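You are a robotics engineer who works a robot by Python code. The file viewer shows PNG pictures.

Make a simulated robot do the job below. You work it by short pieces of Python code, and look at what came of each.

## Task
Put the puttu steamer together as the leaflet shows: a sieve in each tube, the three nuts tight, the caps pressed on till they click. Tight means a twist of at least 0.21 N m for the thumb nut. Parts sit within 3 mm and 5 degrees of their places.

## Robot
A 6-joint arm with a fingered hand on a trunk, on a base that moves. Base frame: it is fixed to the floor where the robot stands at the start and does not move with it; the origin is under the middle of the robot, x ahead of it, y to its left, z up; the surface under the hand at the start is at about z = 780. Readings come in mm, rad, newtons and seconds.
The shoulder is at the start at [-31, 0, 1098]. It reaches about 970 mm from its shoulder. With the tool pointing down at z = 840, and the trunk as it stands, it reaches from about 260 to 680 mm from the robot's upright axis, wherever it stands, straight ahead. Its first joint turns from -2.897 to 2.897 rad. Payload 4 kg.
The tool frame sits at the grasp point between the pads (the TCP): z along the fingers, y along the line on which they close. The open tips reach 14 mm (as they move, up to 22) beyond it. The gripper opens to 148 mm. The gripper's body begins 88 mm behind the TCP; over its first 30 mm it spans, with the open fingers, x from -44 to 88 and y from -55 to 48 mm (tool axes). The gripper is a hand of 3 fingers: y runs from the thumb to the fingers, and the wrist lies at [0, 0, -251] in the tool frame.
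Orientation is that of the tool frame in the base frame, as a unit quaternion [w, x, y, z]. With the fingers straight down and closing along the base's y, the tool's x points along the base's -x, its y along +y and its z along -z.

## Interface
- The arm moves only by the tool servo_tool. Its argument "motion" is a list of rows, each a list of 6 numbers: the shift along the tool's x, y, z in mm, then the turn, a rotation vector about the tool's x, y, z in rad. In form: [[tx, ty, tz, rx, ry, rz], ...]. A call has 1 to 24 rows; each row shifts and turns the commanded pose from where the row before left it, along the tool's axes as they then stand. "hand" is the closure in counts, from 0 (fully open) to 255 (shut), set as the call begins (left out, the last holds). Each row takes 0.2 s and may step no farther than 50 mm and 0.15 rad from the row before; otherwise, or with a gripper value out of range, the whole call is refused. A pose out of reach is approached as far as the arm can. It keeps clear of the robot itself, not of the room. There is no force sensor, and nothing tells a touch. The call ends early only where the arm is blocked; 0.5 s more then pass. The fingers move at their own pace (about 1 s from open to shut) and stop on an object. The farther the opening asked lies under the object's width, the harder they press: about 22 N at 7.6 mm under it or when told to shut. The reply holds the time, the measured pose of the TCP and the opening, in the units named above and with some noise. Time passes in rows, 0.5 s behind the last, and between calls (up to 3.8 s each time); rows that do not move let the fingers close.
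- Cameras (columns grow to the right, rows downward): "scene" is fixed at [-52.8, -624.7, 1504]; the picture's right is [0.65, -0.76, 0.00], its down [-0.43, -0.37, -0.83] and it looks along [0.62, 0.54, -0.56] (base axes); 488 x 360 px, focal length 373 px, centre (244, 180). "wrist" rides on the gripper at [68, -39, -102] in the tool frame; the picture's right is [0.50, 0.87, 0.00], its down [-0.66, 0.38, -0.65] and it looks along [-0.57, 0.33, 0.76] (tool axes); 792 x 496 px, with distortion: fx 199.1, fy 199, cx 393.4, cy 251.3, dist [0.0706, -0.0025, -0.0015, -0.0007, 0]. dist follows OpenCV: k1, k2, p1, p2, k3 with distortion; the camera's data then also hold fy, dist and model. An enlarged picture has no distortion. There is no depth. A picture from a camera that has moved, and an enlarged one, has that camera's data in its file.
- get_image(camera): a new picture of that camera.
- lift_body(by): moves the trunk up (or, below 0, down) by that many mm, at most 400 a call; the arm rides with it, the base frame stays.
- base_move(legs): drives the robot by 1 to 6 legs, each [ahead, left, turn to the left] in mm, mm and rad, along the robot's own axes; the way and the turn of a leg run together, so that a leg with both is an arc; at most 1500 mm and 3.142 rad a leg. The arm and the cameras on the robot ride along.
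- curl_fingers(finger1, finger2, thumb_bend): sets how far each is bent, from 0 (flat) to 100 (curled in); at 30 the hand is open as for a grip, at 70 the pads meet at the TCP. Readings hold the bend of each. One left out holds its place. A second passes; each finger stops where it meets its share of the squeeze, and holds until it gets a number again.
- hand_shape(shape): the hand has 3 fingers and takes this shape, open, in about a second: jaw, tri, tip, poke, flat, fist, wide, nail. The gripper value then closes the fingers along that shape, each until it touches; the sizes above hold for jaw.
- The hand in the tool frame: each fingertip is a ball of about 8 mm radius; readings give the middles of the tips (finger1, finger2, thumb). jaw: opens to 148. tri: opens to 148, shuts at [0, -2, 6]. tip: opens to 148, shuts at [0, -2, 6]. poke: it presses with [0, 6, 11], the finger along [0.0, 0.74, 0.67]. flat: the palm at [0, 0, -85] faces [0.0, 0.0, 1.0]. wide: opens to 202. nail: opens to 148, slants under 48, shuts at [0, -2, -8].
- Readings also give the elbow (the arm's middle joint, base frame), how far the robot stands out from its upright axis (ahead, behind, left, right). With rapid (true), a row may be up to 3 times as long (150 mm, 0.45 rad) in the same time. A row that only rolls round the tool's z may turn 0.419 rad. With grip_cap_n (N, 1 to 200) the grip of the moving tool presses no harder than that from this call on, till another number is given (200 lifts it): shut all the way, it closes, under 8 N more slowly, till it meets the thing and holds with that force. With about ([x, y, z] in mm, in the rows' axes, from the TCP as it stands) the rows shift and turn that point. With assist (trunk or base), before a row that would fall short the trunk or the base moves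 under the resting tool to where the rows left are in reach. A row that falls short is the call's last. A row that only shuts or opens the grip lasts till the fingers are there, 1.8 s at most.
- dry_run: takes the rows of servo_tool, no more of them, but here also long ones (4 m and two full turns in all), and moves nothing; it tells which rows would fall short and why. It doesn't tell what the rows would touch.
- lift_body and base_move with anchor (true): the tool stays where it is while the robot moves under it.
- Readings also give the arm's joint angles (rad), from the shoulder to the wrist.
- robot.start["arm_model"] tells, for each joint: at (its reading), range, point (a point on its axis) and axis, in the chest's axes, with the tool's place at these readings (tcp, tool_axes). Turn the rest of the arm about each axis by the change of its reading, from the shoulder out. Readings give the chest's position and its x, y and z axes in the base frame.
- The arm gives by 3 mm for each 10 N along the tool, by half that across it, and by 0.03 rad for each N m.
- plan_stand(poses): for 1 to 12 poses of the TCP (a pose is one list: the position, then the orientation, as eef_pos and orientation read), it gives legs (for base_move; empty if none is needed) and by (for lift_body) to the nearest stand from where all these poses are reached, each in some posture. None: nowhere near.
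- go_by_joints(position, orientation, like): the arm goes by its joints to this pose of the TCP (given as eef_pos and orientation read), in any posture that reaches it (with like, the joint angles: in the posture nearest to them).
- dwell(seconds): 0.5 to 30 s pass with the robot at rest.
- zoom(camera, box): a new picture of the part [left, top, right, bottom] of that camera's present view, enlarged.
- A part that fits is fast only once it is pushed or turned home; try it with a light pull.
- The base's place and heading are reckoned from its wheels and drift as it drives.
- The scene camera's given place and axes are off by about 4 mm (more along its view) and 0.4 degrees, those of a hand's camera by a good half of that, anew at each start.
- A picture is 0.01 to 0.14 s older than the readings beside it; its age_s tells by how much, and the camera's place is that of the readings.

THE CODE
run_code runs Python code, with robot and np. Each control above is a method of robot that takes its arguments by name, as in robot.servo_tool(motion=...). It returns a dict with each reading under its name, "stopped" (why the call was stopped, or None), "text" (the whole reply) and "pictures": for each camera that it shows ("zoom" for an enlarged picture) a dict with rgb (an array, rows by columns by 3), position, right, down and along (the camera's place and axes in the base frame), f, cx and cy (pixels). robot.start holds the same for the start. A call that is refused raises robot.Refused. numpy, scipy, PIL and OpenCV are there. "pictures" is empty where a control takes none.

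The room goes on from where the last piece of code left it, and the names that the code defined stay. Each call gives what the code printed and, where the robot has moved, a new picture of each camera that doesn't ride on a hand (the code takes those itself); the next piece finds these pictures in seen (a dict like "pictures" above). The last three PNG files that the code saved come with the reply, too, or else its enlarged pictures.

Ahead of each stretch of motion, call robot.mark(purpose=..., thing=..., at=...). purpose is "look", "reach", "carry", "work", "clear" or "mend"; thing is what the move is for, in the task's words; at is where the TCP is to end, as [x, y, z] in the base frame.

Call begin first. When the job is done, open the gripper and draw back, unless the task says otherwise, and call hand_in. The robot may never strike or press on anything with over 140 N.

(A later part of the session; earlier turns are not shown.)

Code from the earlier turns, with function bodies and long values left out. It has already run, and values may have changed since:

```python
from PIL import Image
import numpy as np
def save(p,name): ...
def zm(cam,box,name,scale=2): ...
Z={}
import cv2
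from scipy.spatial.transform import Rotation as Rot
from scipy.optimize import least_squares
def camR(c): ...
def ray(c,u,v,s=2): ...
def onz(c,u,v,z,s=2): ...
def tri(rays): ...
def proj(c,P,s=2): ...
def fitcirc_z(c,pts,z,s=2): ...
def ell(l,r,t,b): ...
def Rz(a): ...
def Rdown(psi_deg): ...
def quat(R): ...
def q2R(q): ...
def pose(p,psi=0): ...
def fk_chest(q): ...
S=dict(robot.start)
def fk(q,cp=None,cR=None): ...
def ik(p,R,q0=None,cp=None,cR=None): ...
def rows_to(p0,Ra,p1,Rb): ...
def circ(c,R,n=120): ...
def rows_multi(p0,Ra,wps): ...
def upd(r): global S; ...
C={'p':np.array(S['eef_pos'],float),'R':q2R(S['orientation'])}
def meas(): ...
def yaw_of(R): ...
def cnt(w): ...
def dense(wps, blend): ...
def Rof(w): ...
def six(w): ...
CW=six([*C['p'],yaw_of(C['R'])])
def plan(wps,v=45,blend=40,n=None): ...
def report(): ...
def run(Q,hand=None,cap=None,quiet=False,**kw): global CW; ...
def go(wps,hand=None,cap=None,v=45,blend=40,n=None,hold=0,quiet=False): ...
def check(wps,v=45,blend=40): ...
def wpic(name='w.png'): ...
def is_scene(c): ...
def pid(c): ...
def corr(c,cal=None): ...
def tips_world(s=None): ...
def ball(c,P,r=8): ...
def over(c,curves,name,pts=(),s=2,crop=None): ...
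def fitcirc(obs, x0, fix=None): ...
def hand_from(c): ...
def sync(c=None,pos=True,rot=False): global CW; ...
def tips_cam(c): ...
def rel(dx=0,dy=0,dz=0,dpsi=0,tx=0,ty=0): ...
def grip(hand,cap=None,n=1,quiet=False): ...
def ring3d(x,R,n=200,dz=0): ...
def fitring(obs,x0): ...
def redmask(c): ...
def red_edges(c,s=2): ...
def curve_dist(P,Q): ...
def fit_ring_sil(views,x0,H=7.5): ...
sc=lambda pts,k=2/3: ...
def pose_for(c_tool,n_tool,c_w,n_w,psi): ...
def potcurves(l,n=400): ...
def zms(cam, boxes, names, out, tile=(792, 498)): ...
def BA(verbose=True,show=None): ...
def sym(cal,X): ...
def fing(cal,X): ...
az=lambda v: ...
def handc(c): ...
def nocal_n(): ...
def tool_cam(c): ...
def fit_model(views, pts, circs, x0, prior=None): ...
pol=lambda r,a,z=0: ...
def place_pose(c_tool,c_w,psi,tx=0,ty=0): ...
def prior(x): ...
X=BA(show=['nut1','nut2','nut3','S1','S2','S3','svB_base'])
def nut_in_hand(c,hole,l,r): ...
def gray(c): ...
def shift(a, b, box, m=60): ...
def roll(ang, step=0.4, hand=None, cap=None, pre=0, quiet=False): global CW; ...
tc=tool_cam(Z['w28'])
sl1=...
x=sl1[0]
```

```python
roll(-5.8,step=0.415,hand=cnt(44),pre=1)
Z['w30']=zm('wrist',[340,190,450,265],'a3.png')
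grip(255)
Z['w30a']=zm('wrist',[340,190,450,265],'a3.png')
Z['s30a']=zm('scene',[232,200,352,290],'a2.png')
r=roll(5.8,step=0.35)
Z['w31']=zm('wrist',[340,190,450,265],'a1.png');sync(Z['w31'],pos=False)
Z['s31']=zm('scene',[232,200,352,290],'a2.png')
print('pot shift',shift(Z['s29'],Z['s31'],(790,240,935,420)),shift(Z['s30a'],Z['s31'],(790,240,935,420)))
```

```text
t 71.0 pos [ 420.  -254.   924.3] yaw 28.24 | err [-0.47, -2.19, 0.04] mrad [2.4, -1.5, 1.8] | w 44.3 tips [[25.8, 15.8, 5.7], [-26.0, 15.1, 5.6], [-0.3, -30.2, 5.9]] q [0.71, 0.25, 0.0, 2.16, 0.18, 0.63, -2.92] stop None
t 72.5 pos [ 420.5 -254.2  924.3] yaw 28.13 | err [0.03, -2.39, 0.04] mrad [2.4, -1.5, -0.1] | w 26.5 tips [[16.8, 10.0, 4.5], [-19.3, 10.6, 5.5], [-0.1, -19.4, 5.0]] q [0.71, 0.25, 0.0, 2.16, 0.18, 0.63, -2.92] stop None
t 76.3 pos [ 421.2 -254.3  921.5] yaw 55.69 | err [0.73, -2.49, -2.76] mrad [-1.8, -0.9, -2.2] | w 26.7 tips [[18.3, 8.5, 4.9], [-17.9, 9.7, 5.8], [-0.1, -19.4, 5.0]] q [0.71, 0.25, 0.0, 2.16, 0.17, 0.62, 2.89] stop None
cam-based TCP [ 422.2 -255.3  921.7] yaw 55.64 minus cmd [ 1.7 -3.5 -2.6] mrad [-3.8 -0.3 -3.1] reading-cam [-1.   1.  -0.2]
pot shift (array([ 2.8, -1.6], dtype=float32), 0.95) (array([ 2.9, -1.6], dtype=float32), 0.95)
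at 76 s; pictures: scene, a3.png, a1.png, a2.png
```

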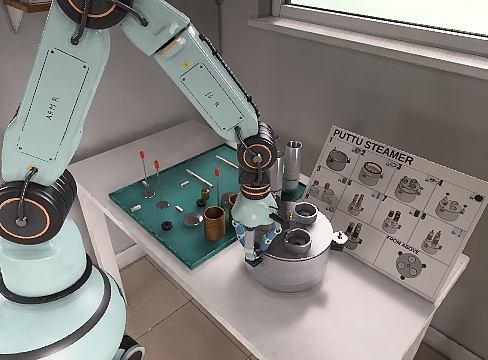

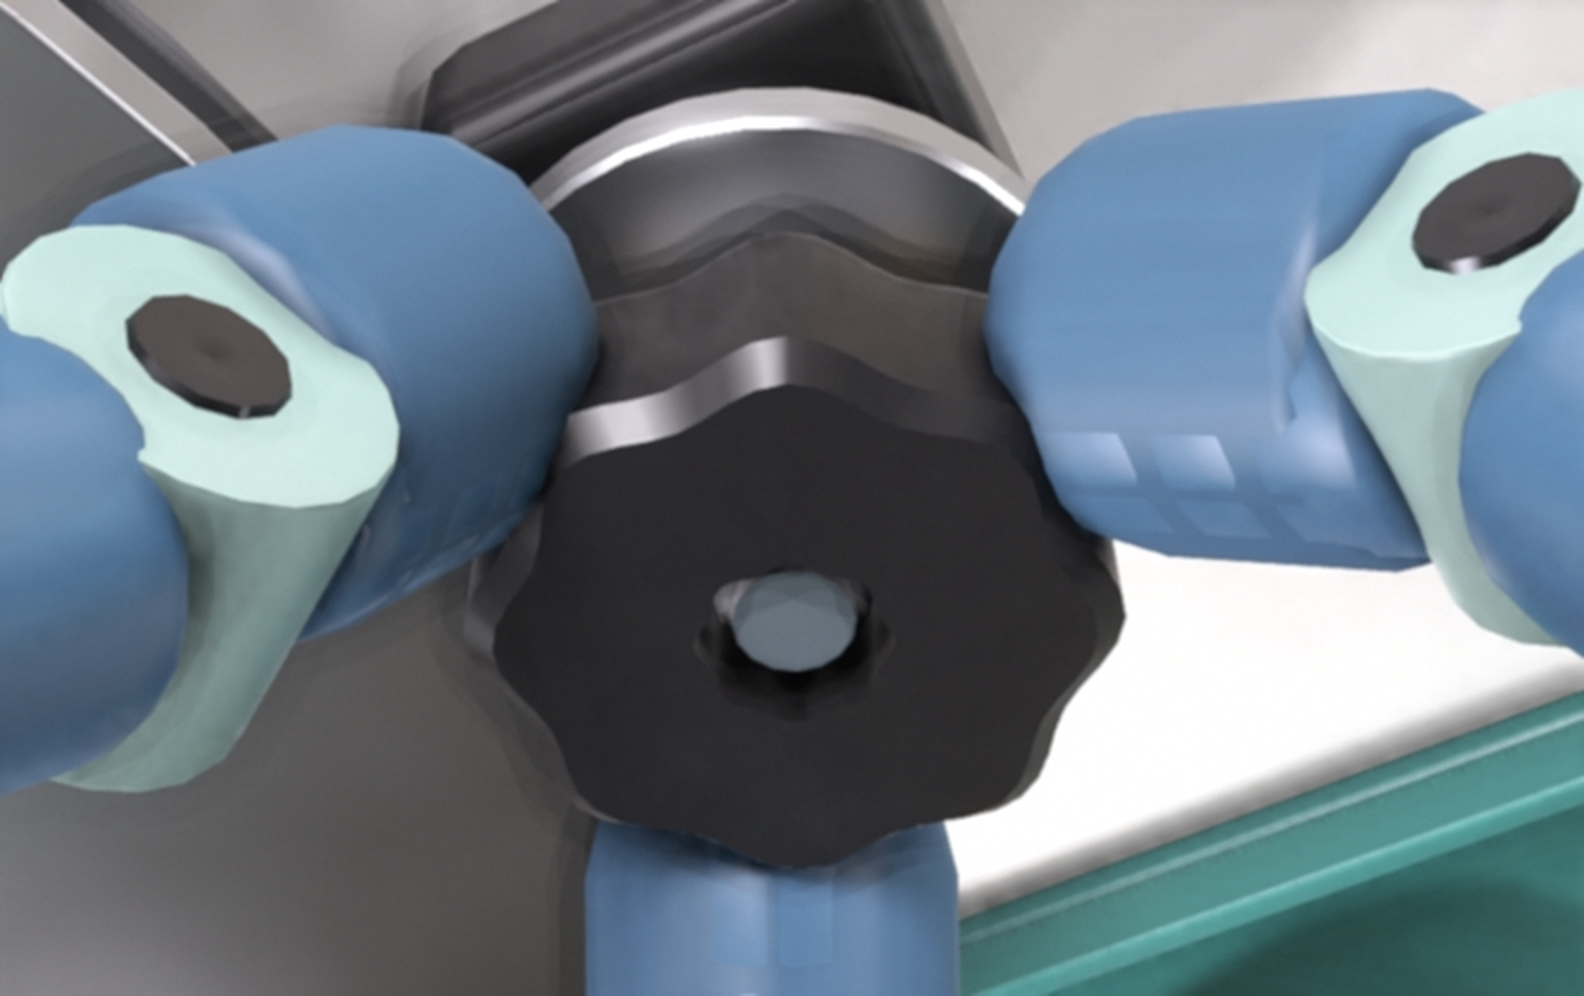

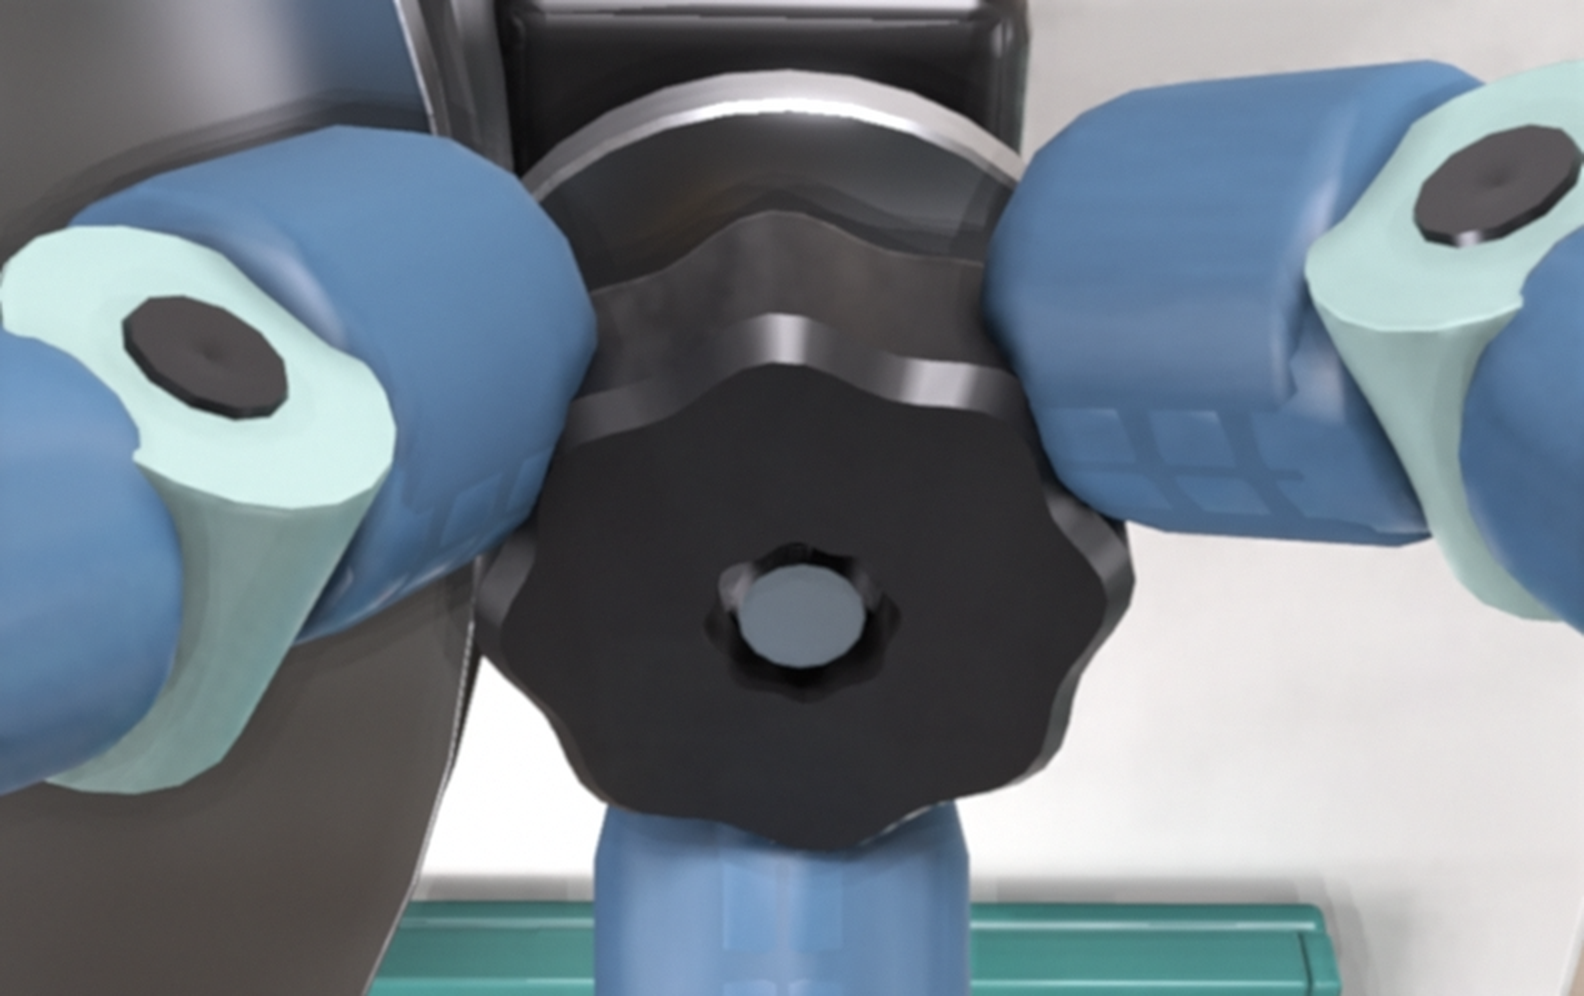

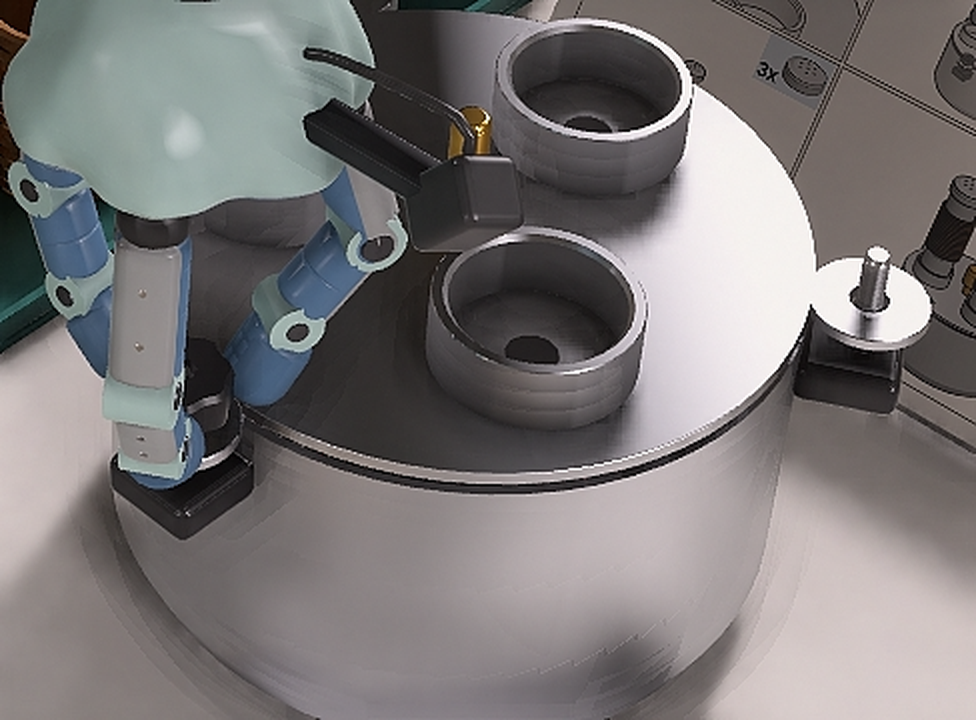

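```python
NB=[340,190,450,265]
def rect_nut(c,z=0.8,n=240,h=20):
    tc=tool_cam(c);g=np.linspace(-h,h,n);xx,yy=np.meshgrid(g,g)
    f=np.array([-.866,.5]);r_=np.array([.5,.866])
    P=np.c_[xx.ravel()[:,None]*r_+yy.ravel()[:,None]*f,np.full(n*n,z)]
    q=proj(tc,P,1).reshape(n,n,2).astype(np.float32)-.5
    return cv2.remap(np.asarray(c['rgb']).astype(np.uint8),q[...,0],q[...,1],cv2.INTER_LINEAR)
def nut_angle(c,z=0.8):
    # outline of the far half of the knob: centre and lobe phase (deg, + = clockwise from above)
    I=rect_nut(c,z).astype(float);n=240;k=(n-1)/40
    v=np.maximum(I[...,2],I[...,1]);pts=[]
    for a in np.radians(np.arange(-5,186,2.)):
        rr=np.arange(10,19.5,.05);val=cv2.remap(v.astype(np.float32),((rr*np.cos(a)+20)*k).astype(np.float32)[None],((rr*np.sin(a)+20)*k).astype(np.float32)[None],cv2.INTER_LINEAR)[0]
        base=np.median(val[:30]);i=np.argmax(val>base+22)
        if i>0: pts.append([rr[i]*np.cos(a),rr[i]*np.sin(a)])
    P=np.array(pts)
    def f(x):
        d=P-x[:2];return np.hypot(*d.T)-(x[2]+.65*np.cos(8*(np.arctan2(d[:,1],d[:,0])-x[3])))
    s=min((least_squares(f,[0,0,15,p],loss='cauchy',f_scale=.2) for p in np.radians([0,15,30])),key=lambda s:s.cost)
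    return np.round(np.r_[s.x[:3],(np.degrees(s.x[3])+22.5)%45-22.5],1)
for k in ('w29a','w29','w30a','w31'): print(k,nut_angle(Z[k]))
roll(-5.8,step=0.415,hand=cnt(44),pre=1)
grip(255)
go([rel(0,0,-2.5)],n=1)
def zq(cam,box): return robot.zoom(camera=cam,box=box)['pictures']['zoom']
SB=[232,200,352,290]
def obs_nut(ref,patch):
    w=zq('wrist',NB);s=zq('scene',SB);p,R=meas();Rc=hand_from(w)[1]
    lag=[Rot.from_matrix(M@C['R'].T).as_rotvec()[2]*1e3 for M in (R,Rc)]
    T=np.array(S['fingertips']);tang=np.mean((np.degrees(np.arctan2(T[:,1],T[:,0]))-[30,150,-90]))
    sh=shift(ref,s,patch,100);na=nut_angle(w)
    print('q7 %.2f lag mrad'%S['joint angles'][6],np.round(lag,1),'tips turn %.1f'%tang,'nut',na,'pot',sh,'dz %.1f'%(p-C['p'])[2])
    return w,s,np.mean(lag),na,sh[0]
ref=zq('scene',SB);PATCH=(790,240,935,420)
w,s,lag,na0,sh=obs_nut(ref,PATCH);Z['w32']=w
tot=0
for i in range(8):
    a=0.8 if i==0 else 0.25
    roll(a,step=0.3,quiet=True);tot+=a
    w,s,lag,na,sh=obs_nut(ref,PATCH)
    if np.linalg.norm(sh)>9 or lag>9 or abs((na[3]-na0[3]+22.5)%45-22.5)>4: break
print(tot)
Image.fromarray(np.asarray(w['rgb']).astype(np.uint8)).resize((1584,996),Image.LANCZOS).save('a1.png')
Image.fromarray(np.asarray(s['rgb']).astype(np.uint8)).resize((976,720),Image.LANCZOS).save('a2.png')
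```

```text
w29a [ -0.1   2.7  14.3 -20.2]
w29 [ -0.5   1.9  15.  -19.1]
w30a [ 0.3  2.8 14.2 -1.9]
w31 [ 0.5  1.4 14.4 -5.1]
t 80.6 pos [ 420.1 -253.4  924.4] yaw 28.13 | err [-0.37, -1.59, 0.14] mrad [-1.9, -0.5, -0.1] | w 45.0 tips [[25.5, 15.2, 5.7], [-25.7, 15.6, 5.9], [-0.4, -29.1, 6.1]] q [0.71, 0.25, 0.0, 2.16, 0.17, 0.62, -2.91] stop None
t 81.9 pos [ 419.8 -253.1  924. ] yaw 28.13 | err [-0.67, -1.29, -0.26] mrad [0.0, 0.0, -0.1] | w 27.0 tips [[17.7, 11.4, 6.6], [-16.9, 9.6, 5.3], [-0.1, -20.9, 4.4]] q [0.71, 0.25, 0.0, 2.16, 0.17, 0.63, -2.91] stop None
t 82.6 pos [ 419.3 -253.2  924. ] yaw 28.02 | err [-1.17, -1.39, 2.24] mrad [-1.9, -0.5, -2.1] | w 27.5 tips [[17.1, 10.4, 5.6], [-16.9, 9.6, 5.3], [-0.1, -20.9, 4.4]] q [0.71, 0.25, 0.0, 2.16, 0.17, 0.62, -2.91] stop None
q7 -2.91 lag mrad [-2.1  0.6] tips turn 0.5 nut [-0.9  0.8 14.1 11.6] pot (array([-0., -0.], dtype=float32), 1.0) dz 2.2
q7 -2.11 lag mrad [3.6 2.8] tips turn -2.1 nut [-0.7  0.1 15.1  9.1] pot (array([-0., -0.], dtype=float32), 1.0) dz 1.5
q7 -1.85 lag mrad [1.5 0.1] tips turn -2.1 nut [-0.7  0.  15.2  9.7] pot (array([-0.,  0.], dtype=float32), 1.0) dz 1.4
q7 -1.61 lag mrad [7.8 8.1] tips turn -1.0 nut [-0.8 -0.1 15.2  9.6] pot (array([-0., -0.], dtype=float32), 1.0) dz 1.4
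q7 -1.37 lag mrad [2.8 2. ] tips turn -1.0 nut [-0.8  1.1 14.1  9.9] pot (array([ 0., -0.], dtype=float32), 1.0) dz 1.6
q7 -1.11 lag mrad [ 1.9 -0.7] tips turn 0.3 nut [-0.8  1.2 14.1 10. ] pot (array([-0., -0.], dtype=float32), 1.0) dz 1.7
q7 -0.86 lag mrad [-0.5 -2.2] tips turn 0.3 nut [-0.6  0.7 14.5 10. ] pot (array([-0., -0.], dtype=float32), 1.0) dz 1.6
q7 -0.61 lag mrad [2.8 2.9] tips turn 1.0 nut [-1.  -0.1 15.1 10.7] pot (array([-0., -0.], dtype=float32), 1.0) dz 1.3
q7 -0.36 lag mrad [4.  4.1] tips turn 1.0 nut [-1.3  0.1 14.8 10.9] pot (array([-0., -0.], dtype=float32), 1.0) dz 1.2
2.55
at 88 s; pictures: scene, a1.png, a2.png
```

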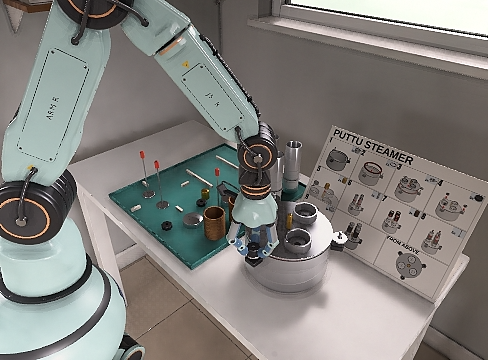

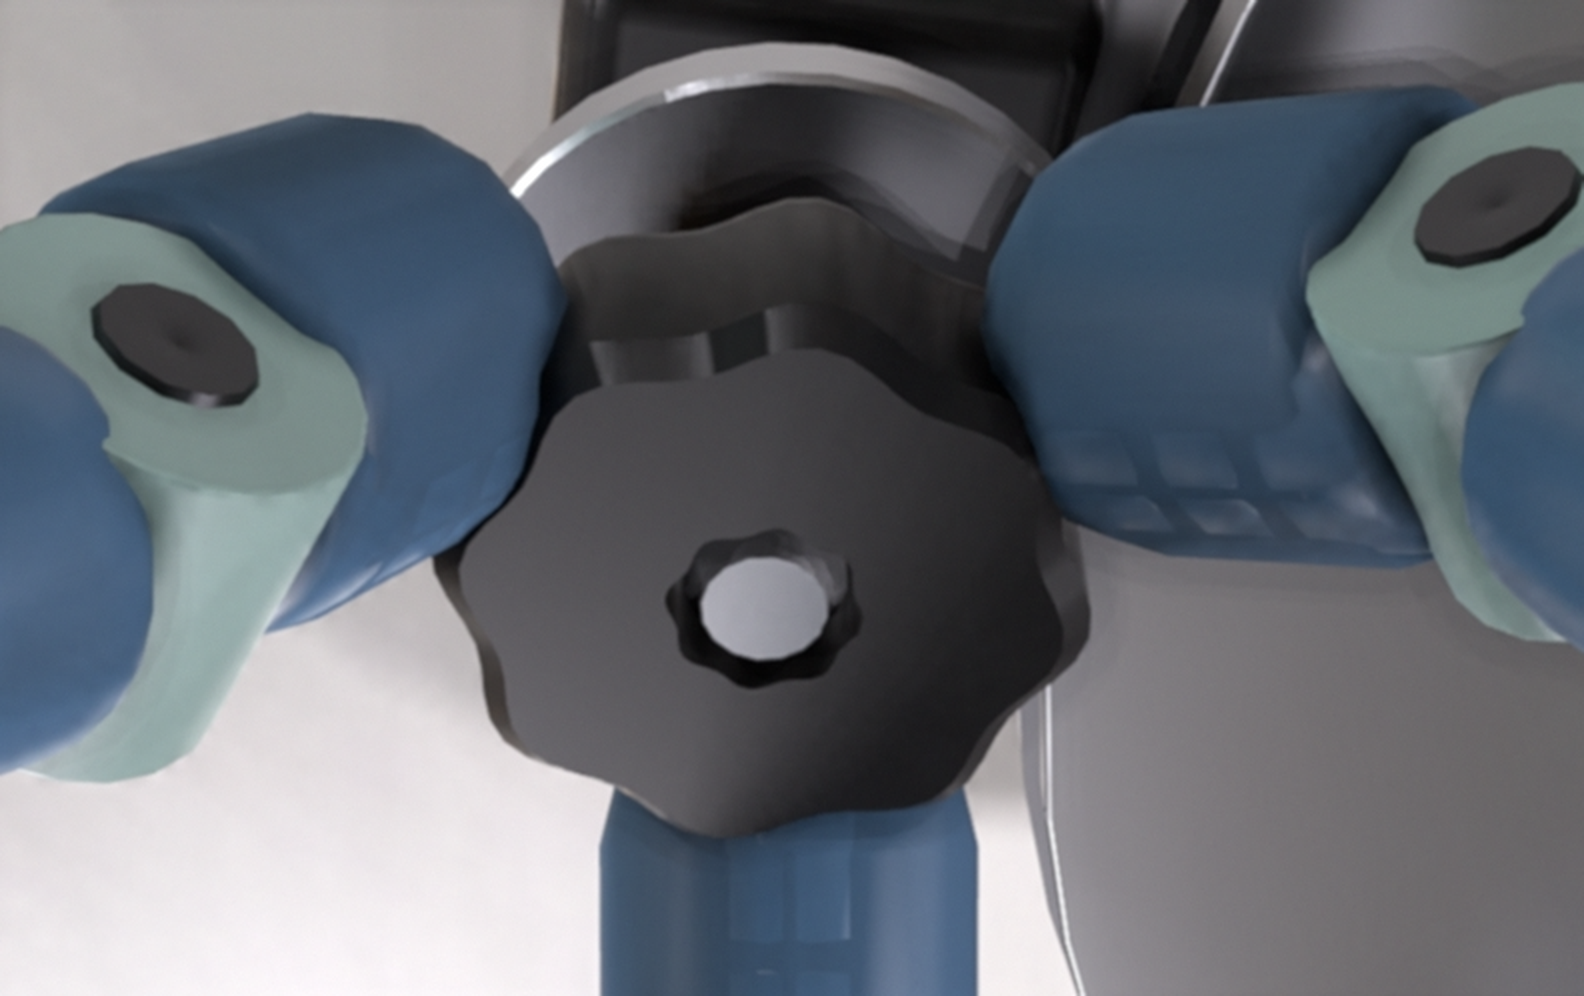

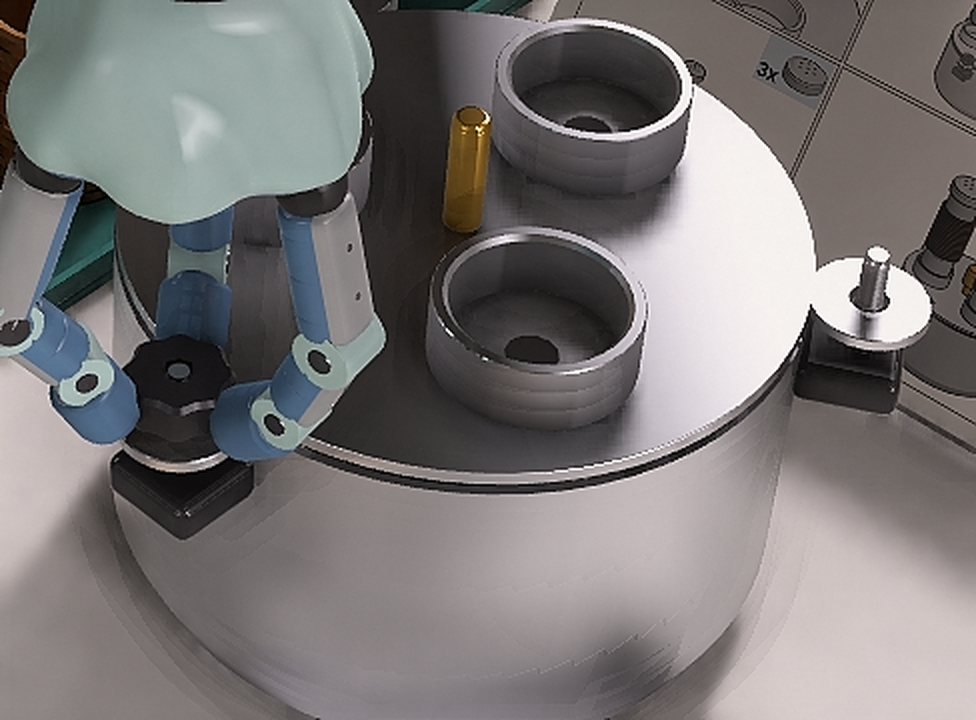

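```python
def show2(w,s):
    Image.fromarray(np.asarray(w['rgb']).astype(np.uint8)).resize((1188,747),Image.LANCZOS).save('a1.png')
    Image.fromarray(np.asarray(s['rgb']).astype(np.uint8)).resize((976,720),Image.LANCZOS).save('a2.png')
na0=na
for i in range(12):
    a=0.25
    roll(a,step=0.3,quiet=True);tot+=a
    w,s,lag,na,sh=obs_nut(ref,PATCH)
    if np.linalg.norm(sh)>9 or lag>10 or abs((na[3]-na0[3]+22.5)%45-22.5)>4: break
print(tot);show2(w,s)
```

```text
q7 -0.11 lag mrad [1.6 2.2] tips turn 1.0 nut [-1.1 -0.4 15.1  9.9] pot (array([-0.4,  0.3], dtype=float32), 0.97) dz 1.2
q7 0.14 lag mrad [1.4 3.4] tips turn 1.0 nut [-0.8  0.3 14.6 10.4] pot (array([-0.5,  0.3], dtype=float32), 0.96) dz 1.1
q7 0.39 lag mrad [4.9 4.7] tips turn -0.7 nut [-1.1  0.7 14.1 10.2] pot (array([-0.5,  0.3], dtype=float32), 0.96) dz 1.3
q7 0.64 lag mrad [1.4 1.3] tips turn -0.7 nut [-1.2  0.7 14.   9.8] pot (array([-0.9,  0.6], dtype=float32), 0.94) dz 1.2
q7 0.89 lag mrad [3.2 4. ] tips turn -0.7 nut [-1.2  0.7 14.1 10.2] pot (array([-1.7,  1.3], dtype=float32), 0.95) dz 1.2
q7 1.14 lag mrad [ 0.2 -0.5] tips turn -0.1 nut [-1.5  0.5 14.1 10.2] pot (array([-1.9,  1.5], dtype=float32), 0.96) dz 1.2
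q7 1.39 lag mrad [3. 3.] tips turn -0.1 nut [-1.7 -0.  14.7 10.5] pot (array([-1.9,  1.5], dtype=float32), 0.96) dz -0.1
q7 1.64 lag mrad [-0.1 -0.1] tips turn -0.1 nut [-1.5  0.5 14.1  9.9] pot (array([-1.9,  1.5], dtype=float32), 0.96) dz -0.2
q7 1.88 lag mrad [5.2 5.2] tips turn -0.1 nut [-1.6  0.5 14.1 10.1] pot (array([-1.9,  1.5], dtype=float32), 0.96) dz -0.3
q7 2.13 lag mrad [5.1 5.6] tips turn -0.1 nut [-1.8  0.1 14.5 10.7] pot (array([-1.9,  1.5], dtype=float32), 0.96) dz -1.0
q7 2.38 lag mrad [1.8 3.6] tips turn -0.1 nut [-1.8  0.2 14.4 10.5] pot (array([-1.9,  1.5], dtype=float32), 0.96) dz -1.0
q7 2.63 lag mrad [1.1 1.7] tips turn -0.1 nut [-1.9  0.4 14.5 11. ] pot (array([-1.9,  1.5], dtype=float32), 0.96) dz -0.4
5.55
at 95 s; pictures: scene, a1.png, a2.png
```

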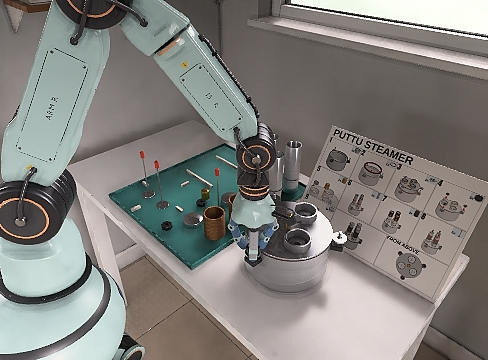

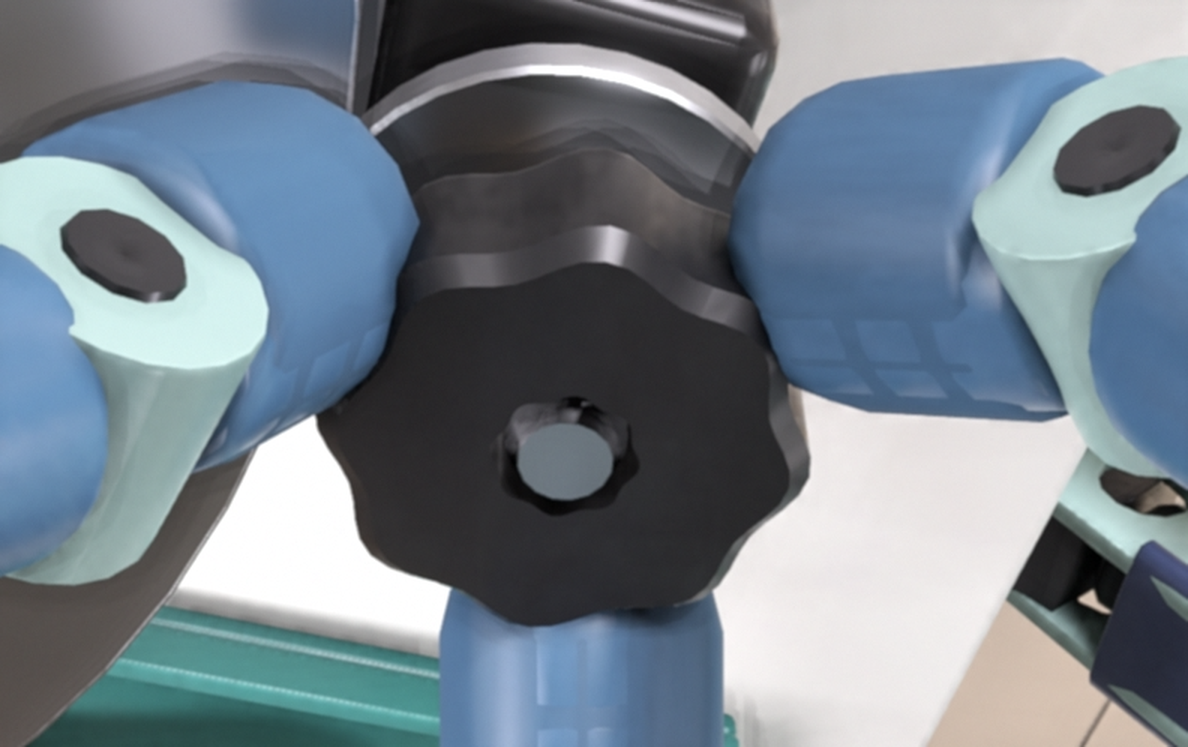

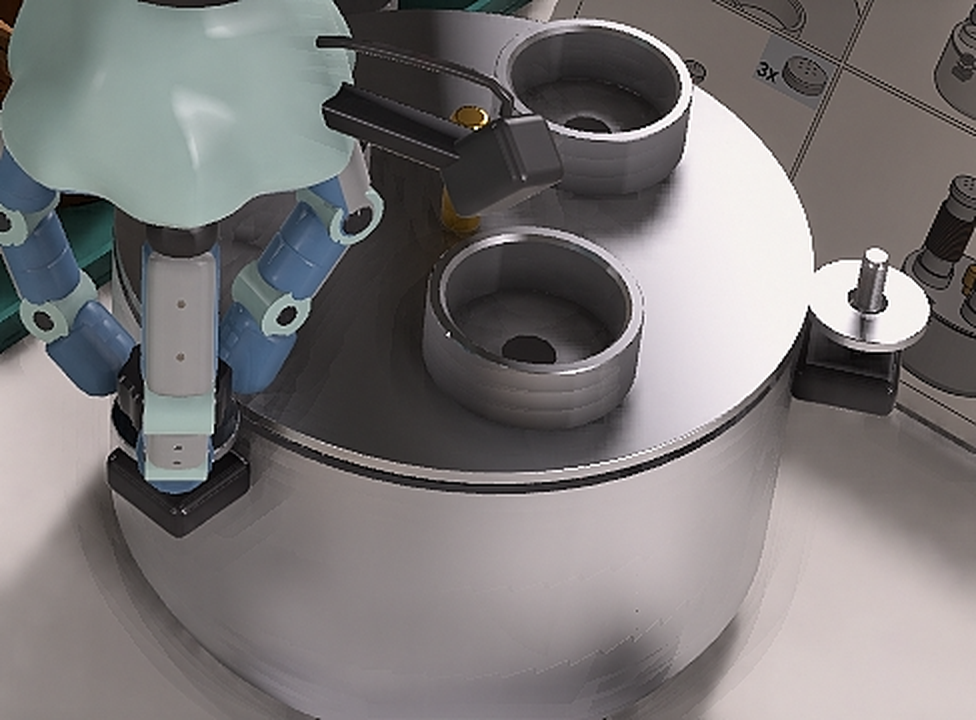

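```python
def regrip(back,up=2.0,down=2.0):
    # open, wind back (rising a little), grip, bear down
    global CW
    n=int(np.ceil(back/0.415));rows=[[0,0,-up,0,0,0]]+[[0,0,0,0,0,-back/n]]*n
    if up==0: rows[0]=[0.]*6
    r=upd(robot.servo_tool(motion=[[float(x) for x in r_] for r_ in [[0]*6]+rows[(up==0):]],hand=cnt(44)))
    CW=CW.copy();CW[2]+=up;CW[3]+=np.degrees(back);C['p']=CW[:3].copy();C['R']=Rof(CW)
    if r['stopped']: print('STOPPED',r['text'])
    w=zq('wrist',NB)
    grip(255,quiet=True)
    if down: go([rel(0,0,-down)],n=1,quiet=True)
    return w
wf=regrip(5.5)
ref=zq('scene',SB)
w,s,lag,na0,sh=obs_nut(ref,PATCH);tot=0
for i in range(14):
    a=0.25
    roll(a,step=0.3,quiet=True);tot+=a
    w,s,lag,na,sh=obs_nut(ref,PATCH)
    if np.linalg.norm(sh)>9 or lag>10 or abs((na[3]-na0[3]+22.5)%45-22.5)>4: break
print(tot);show2(w,s)
```

```text
q7 -2.86 lag mrad [-1.5 -2.2] tips turn -1.2 nut [ 0.1  1.4 14.   9.5] pot (array([-0., -0.], dtype=float32), 1.0) dz 1.2
q7 -2.62 lag mrad [1.3 3. ] tips turn -1.7 nut [ 0.4  1.1 14.3  7.6] pot (array([-0., -0.], dtype=float32), 1.0) dz 0.8
q7 -2.37 lag mrad [7. 3.] tips turn -1.7 nut [ 0.2  0.1 15.   8.3] pot (array([-0., -0.], dtype=float32), 1.0) dz 0.7
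q7 -2.11 lag mrad [-0.3  0.7] tips turn -1.7 nut [ 0.   0.2 15.   8.2] pot (array([-0., -0.], dtype=float32), 1.0) dz 0.7
q7 -1.86 lag mrad [-0.4 -1.5] tips turn -0.5 nut [-0.1  0.1 15.1  9.1] pot (array([-0.,  0.], dtype=float32), 1.0) dz 0.3
q7 -1.61 lag mrad [-1.1  0.1] tips turn 0.5 nut [-0.1 -0.1 15.   9.1] pot (array([ 0., -0.], dtype=float32), 1.0) dz 0.4
q7 -1.36 lag mrad [7.3 5.1] tips turn -0.5 nut [ 0.   1.1 13.9  9. ] pot (array([ 0., -0.], dtype=float32), 1.0) dz 0.4
q7 -1.11 lag mrad [-0.9  2.6] tips turn -0.8 nut [ 0.1  0.9 14.   8.7] pot (array([ 0.1, -0. ], dtype=float32), 1.0) dz 0.4
q7 -0.87 lag mrad [5.1 6.3] tips turn -1.2 nut [-0.1  0.9 14.   9. ] pot (array([ 0., -0.], dtype=float32), 1.0) dz 0.3
q7 -0.61 lag mrad [5.6 7.1] tips turn -0.5 nut [-0.3 -0.1 15.   9.1] pot (array([0. , 0.1], dtype=float32), 0.99) dz 0.3
q7 -0.37 lag mrad [6.8 7.5] tips turn -1.5 nut [-0.4  0.  14.7  8.9] pot (array([0. , 0.1], dtype=float32), 0.99) dz 0.2
q7 -0.12 lag mrad [3.4 4.9] tips turn -0.4 nut [-0.3 -0.4 15.   8.4] pot (array([0., 0.], dtype=float32), 1.0) dz 0.2
q7 0.13 lag mrad [3.9 3.6] tips turn -1.2 nut [ 0.   0.1 14.4  8.6] pot (array([0.1, 0.1], dtype=float32), 0.99) dz -0.4
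q7 0.38 lag mrad [6.9 5.9] tips turn -0.6 nut [-0.5  0.6 14.   8.9] pot (array([ 0.4, -0.1], dtype=float32), 0.97) dz -0.5
q7 0.63 lag mrad [5.4 3.7] tips turn -0.6 nut [-0.6  0.7 13.9  8.6] pot (array([1.7, 0.2], dtype=float32), 0.95) dz -0.5
3.5
at 109 s; pictures: scene, a1.png, a2.png
```

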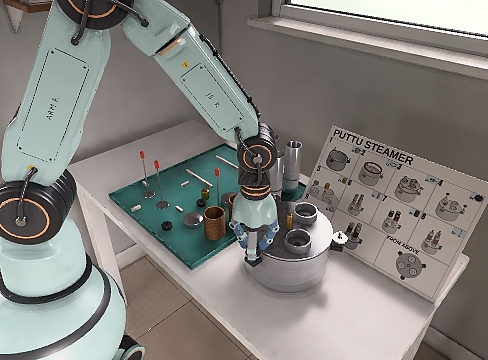

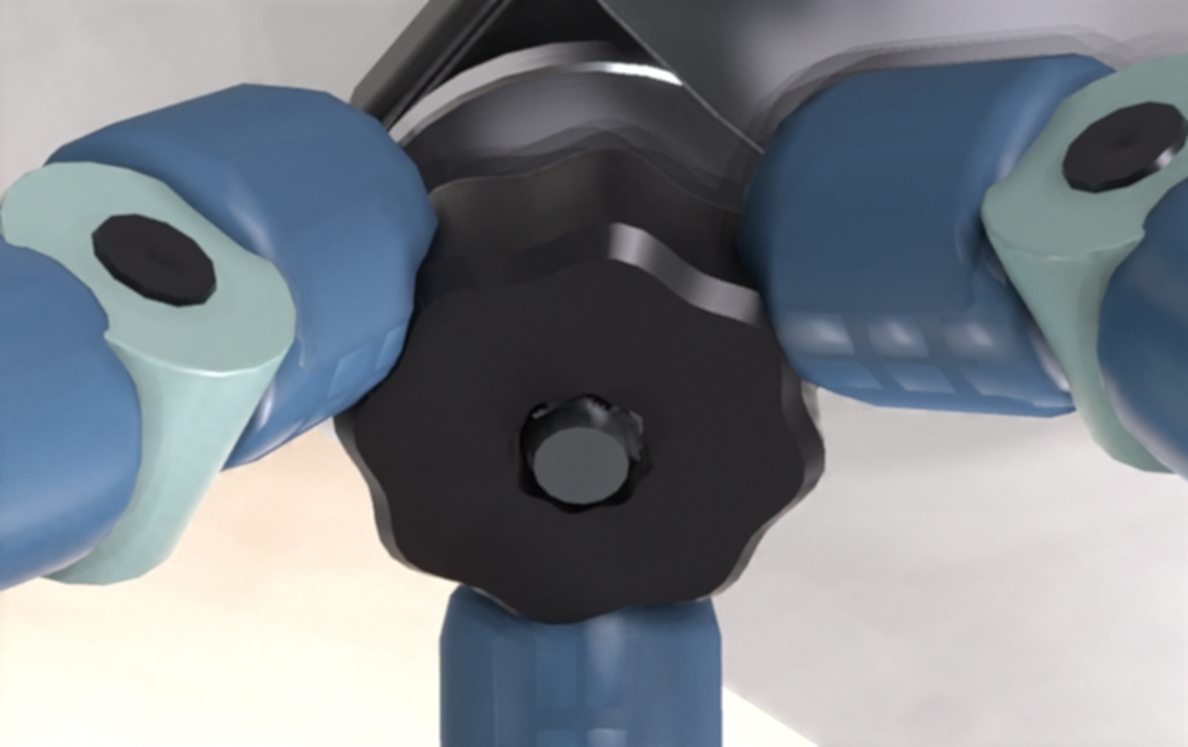

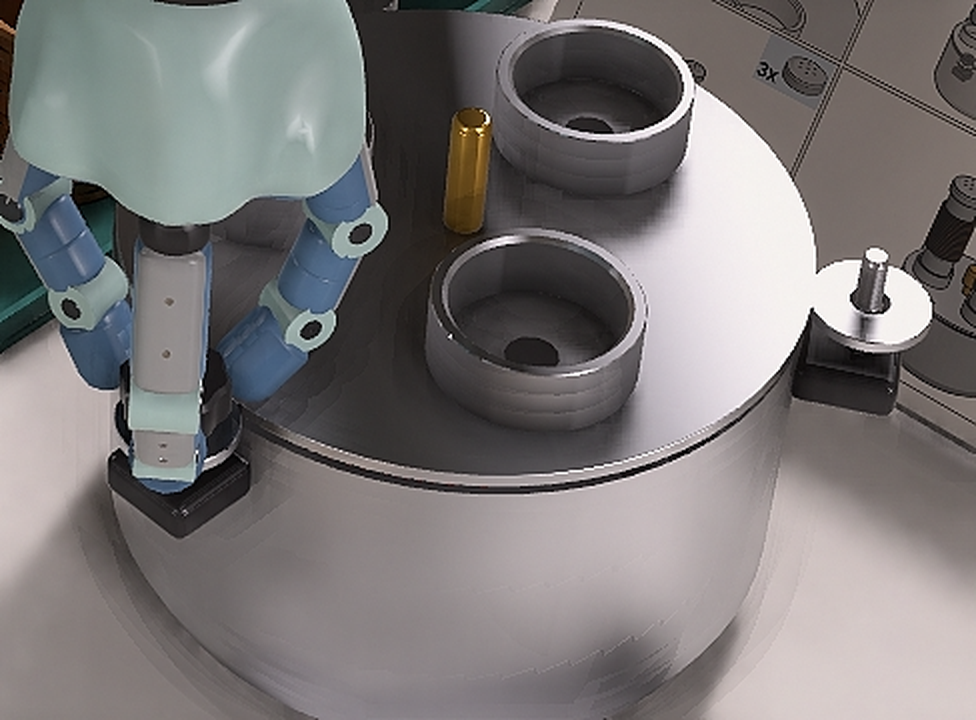

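```python
for i in range(10):
    a=0.2
    roll(a,step=0.3,quiet=True);tot+=a
    w,s,lag,na,sh=obs_nut(ref,PATCH)
    if np.linalg.norm(sh)>9 or lag>12 or abs((na[3]-na0[3]+22.5)%45-22.5)>5: break
print(tot);show2(w,s)
```

```text
q7 0.83 lag mrad [3.3 4.7] tips turn 0.4 nut [-0.7  0.7 13.9  8.8] pot (array([3.2, 0.3], dtype=float32), 0.93) dz -0.6
q7 1.02 lag mrad [10.1  8.2] tips turn 0.0 nut [-0.9  0.7 14.   9.4] pot (array([3.4, 0.1], dtype=float32), 0.93) dz -0.6
q7 1.24 lag mrad [3.6 4.2] tips turn 0.0 nut [-1.1  0.1 14.4  9.5] pot (array([ 3.5, -0.3], dtype=float32), 0.92) dz -0.6
q7 1.43 lag mrad [8.7 6.8] tips turn 0.0 nut [-1.   0.1 14.5  9.2] pot (array([ 3.5, -0.9], dtype=float32), 0.91) dz -0.7
q7 1.63 lag mrad [4.4 5.6] tips turn 0.0 nut [-0.8  0.6 14.   8.5] pot (array([ 3.8, -1.9], dtype=float32), 0.92) dz -0.7
q7 1.82 lag mrad [9.1 9.1] tips turn 0.0 nut [-0.8  0.5 14.   8.5] pot (array([ 3.8, -2.8], dtype=float32), 0.9) dz -0.7
q7 2.03 lag mrad [4.7 5.2] tips turn 0.0 nut [-0.9  0.4 14.   8.8] pot (array([ 4. , -3.9], dtype=float32), 0.9) dz -0.7
q7 2.22 lag mrad [ 7.4 10.5] tips turn 0.1 nut [-1.   0.1 14.4  8.8] pot (array([ 4.5, -4.1], dtype=float32), 0.89) dz -0.7
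q7 2.42 lag mrad [ 9.3 11.1] tips turn 0.1 nut [-1.   0.3 14.4  9. ] pot (array([ 5.3, -5.5], dtype=float32), 0.88) dz -0.7
q7 2.63 lag mrad [5.6 5. ] tips turn 0.1 nut [-1.1  0.1 14.4  9.3] pot (array([ 5.3, -6.5], dtype=float32), 0.88) dz -0.7
5.500000000000002
at 115 s; pictures: scene, a1.png, a2.png
```

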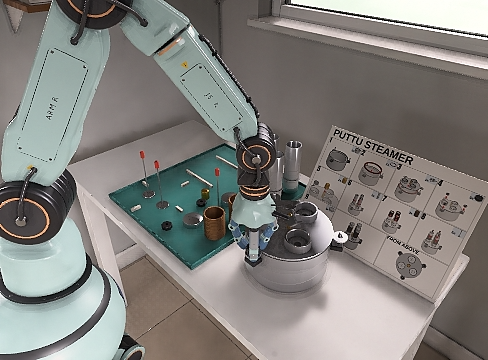

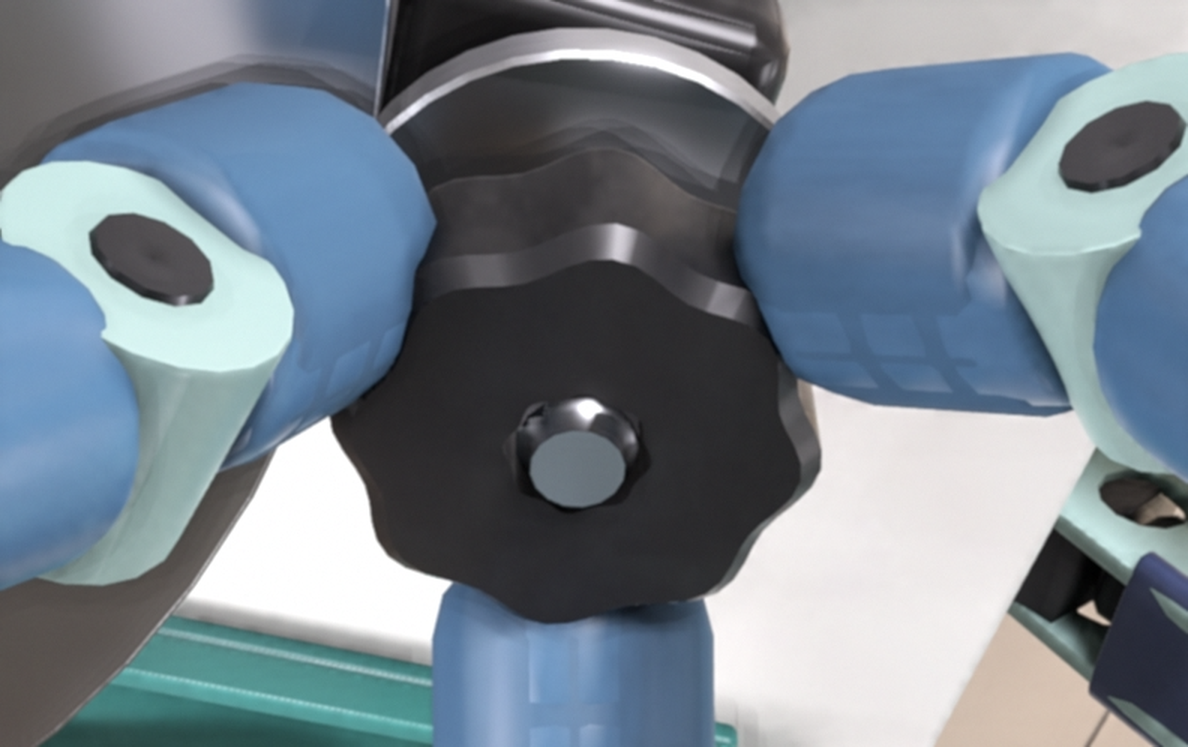

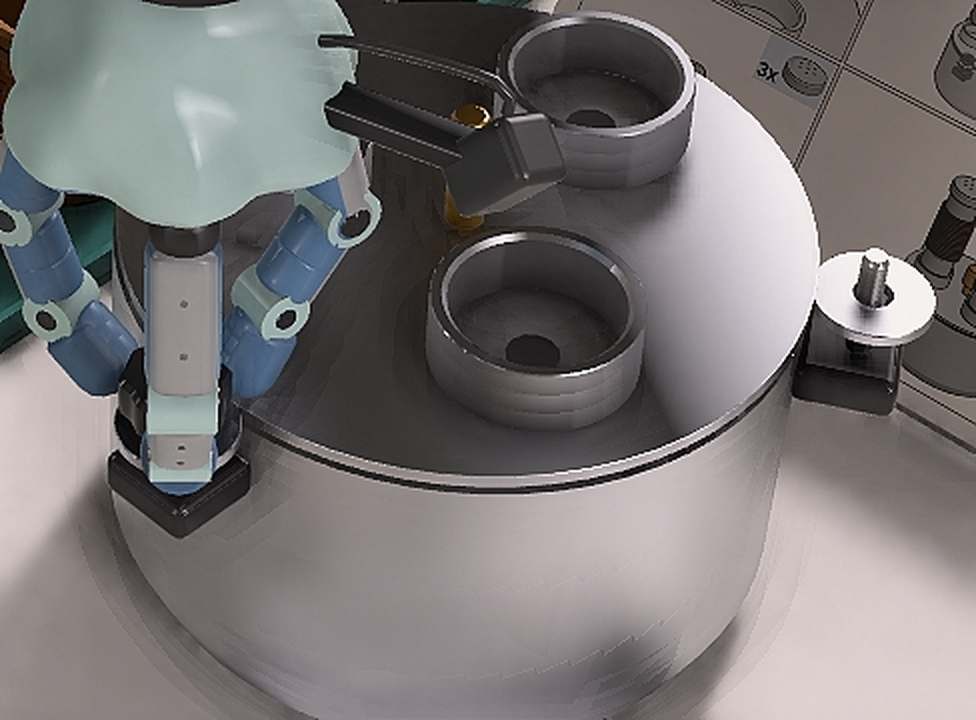

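```python
roll(-1.7,step=0.35,quiet=True)
w,s,lag,na,sh=obs_nut(ref,PATCH);show2(w,s)
c=corr(Z['W18']);print('tray corner',onz(c,813,197,795),onz(corr(Z['w1_ring']),1505,408,795))
def psi_for(p,q7,psi0=30):
    q,_=ik(np.array(p),Rdown(psi0),np.array([0.5,0.5,0,1.6,0.1,0.9,-2.8]));return psi0+np.degrees(q[6]-q7)
print(psi_for([421,-253.5,925],-2.91,25),psi_for([592,-375,925],-2.91,25),psi_for([612,-166,925],-2.91,25),CW)
```

```text
q7 0.93 lag mrad [4.9 6.8] tips turn 2.8 nut [-1.7  1.4 13.9 16. ] pot (array([0.1, 0.5], dtype=float32), 0.96) dz 0.7
tray corner [366.  -99.8 795. ] [401.4 328.9 795. ]
28.057008393780393 34.39936049666312 55.07138225140026 [ 420.5 -251.8  921.8 -192.5    0.     0. ]
at 116 s; pictures: scene, a1.png, a2.png
```

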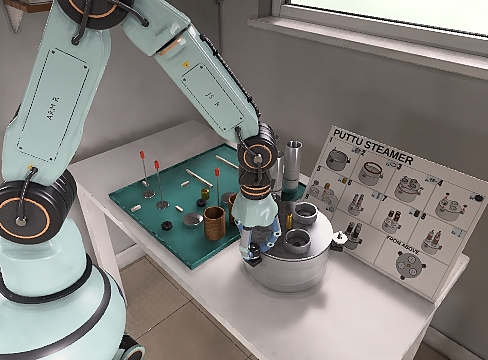

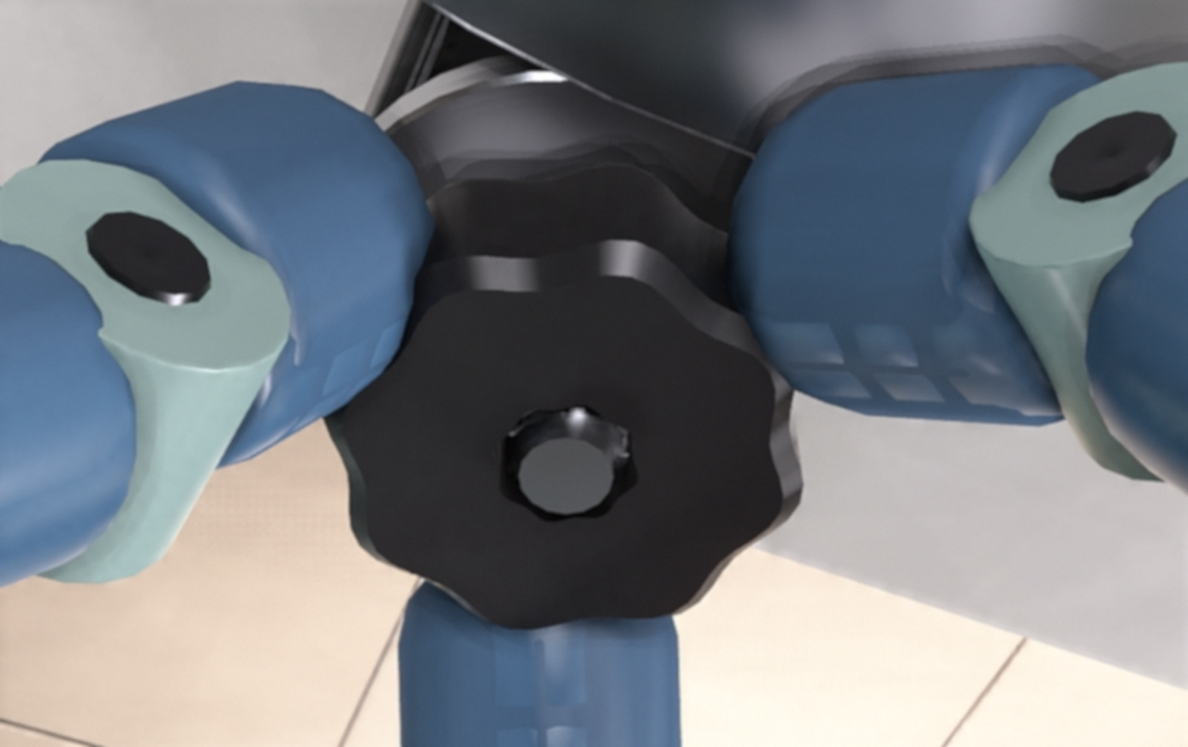

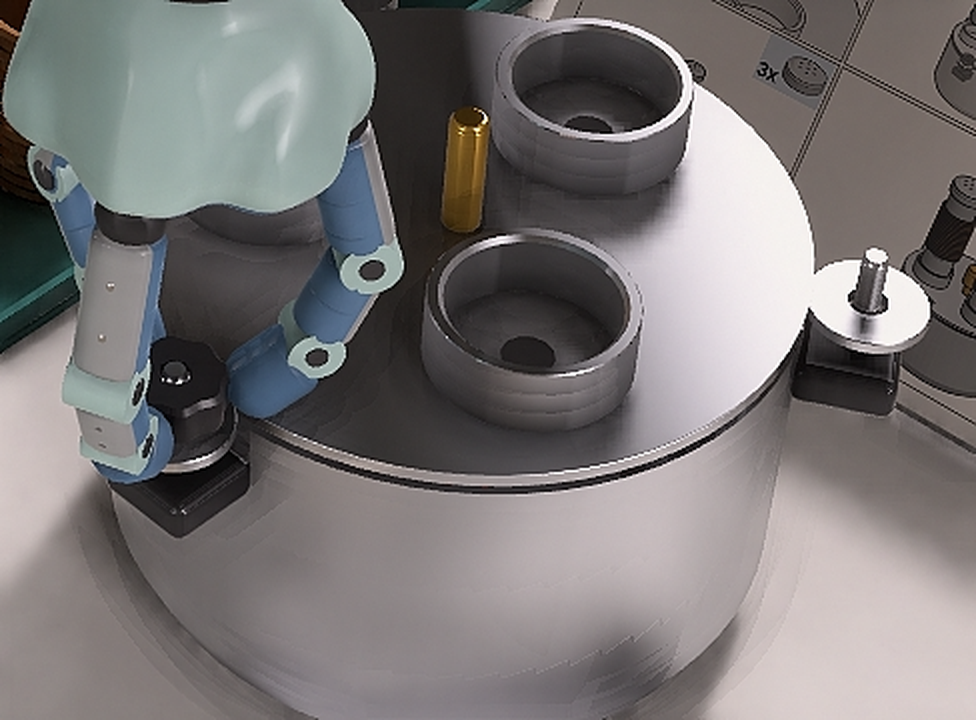

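```python
robot.mark(purpose='clear',thing='thumb nut',at=[420.5,-251.8,950])
grip(cnt(44),quiet=True)
n1=X['nut1']
robot.mark(purpose='reach',thing='thumb nut',at=[n1[0],n1[1],805])
wps=[rel(0,0,35,15),[n1[0],n1[1]-10,930,-28],[n1[0]+1,n1[1]+1.5,835,-20]]
check(wps,v=48,blend=[20,40])
go(wps,v=48,blend=[20,40])
Z['w33']=zm('wrist',[320,150,470,260],'a1.png');sync(Z['w33'],pos=False)
Z['s33']=zm('scene',[238,190,356,280],'a2.png',3)
```

```text
24 rows
every row is in reach
t 122.9 pos [423.3  64.1 835.2] yaw -19.81 | err [-1.63, -3.82, 0.2] mrad [2.7, 3.6, 3.3] | w 46.5 tips [[26.5, 14.9, 5.8], [-25.8, 14.8, 5.6], [0.0, -30.9, 4.9]] q [-0.2, 0.32, 0.0, 2.44, -0.12, 0.24, -0.91] stop None
cam-based TCP [423.9  66.4 835.7] yaw -19.75 minus cmd [-1.  -1.5  0.7] mrad [3.8 5.  4.4] reading-cam [-0.6 -2.3 -0.5]
at 123 s; pictures: scene, a1.png, a2.png
```

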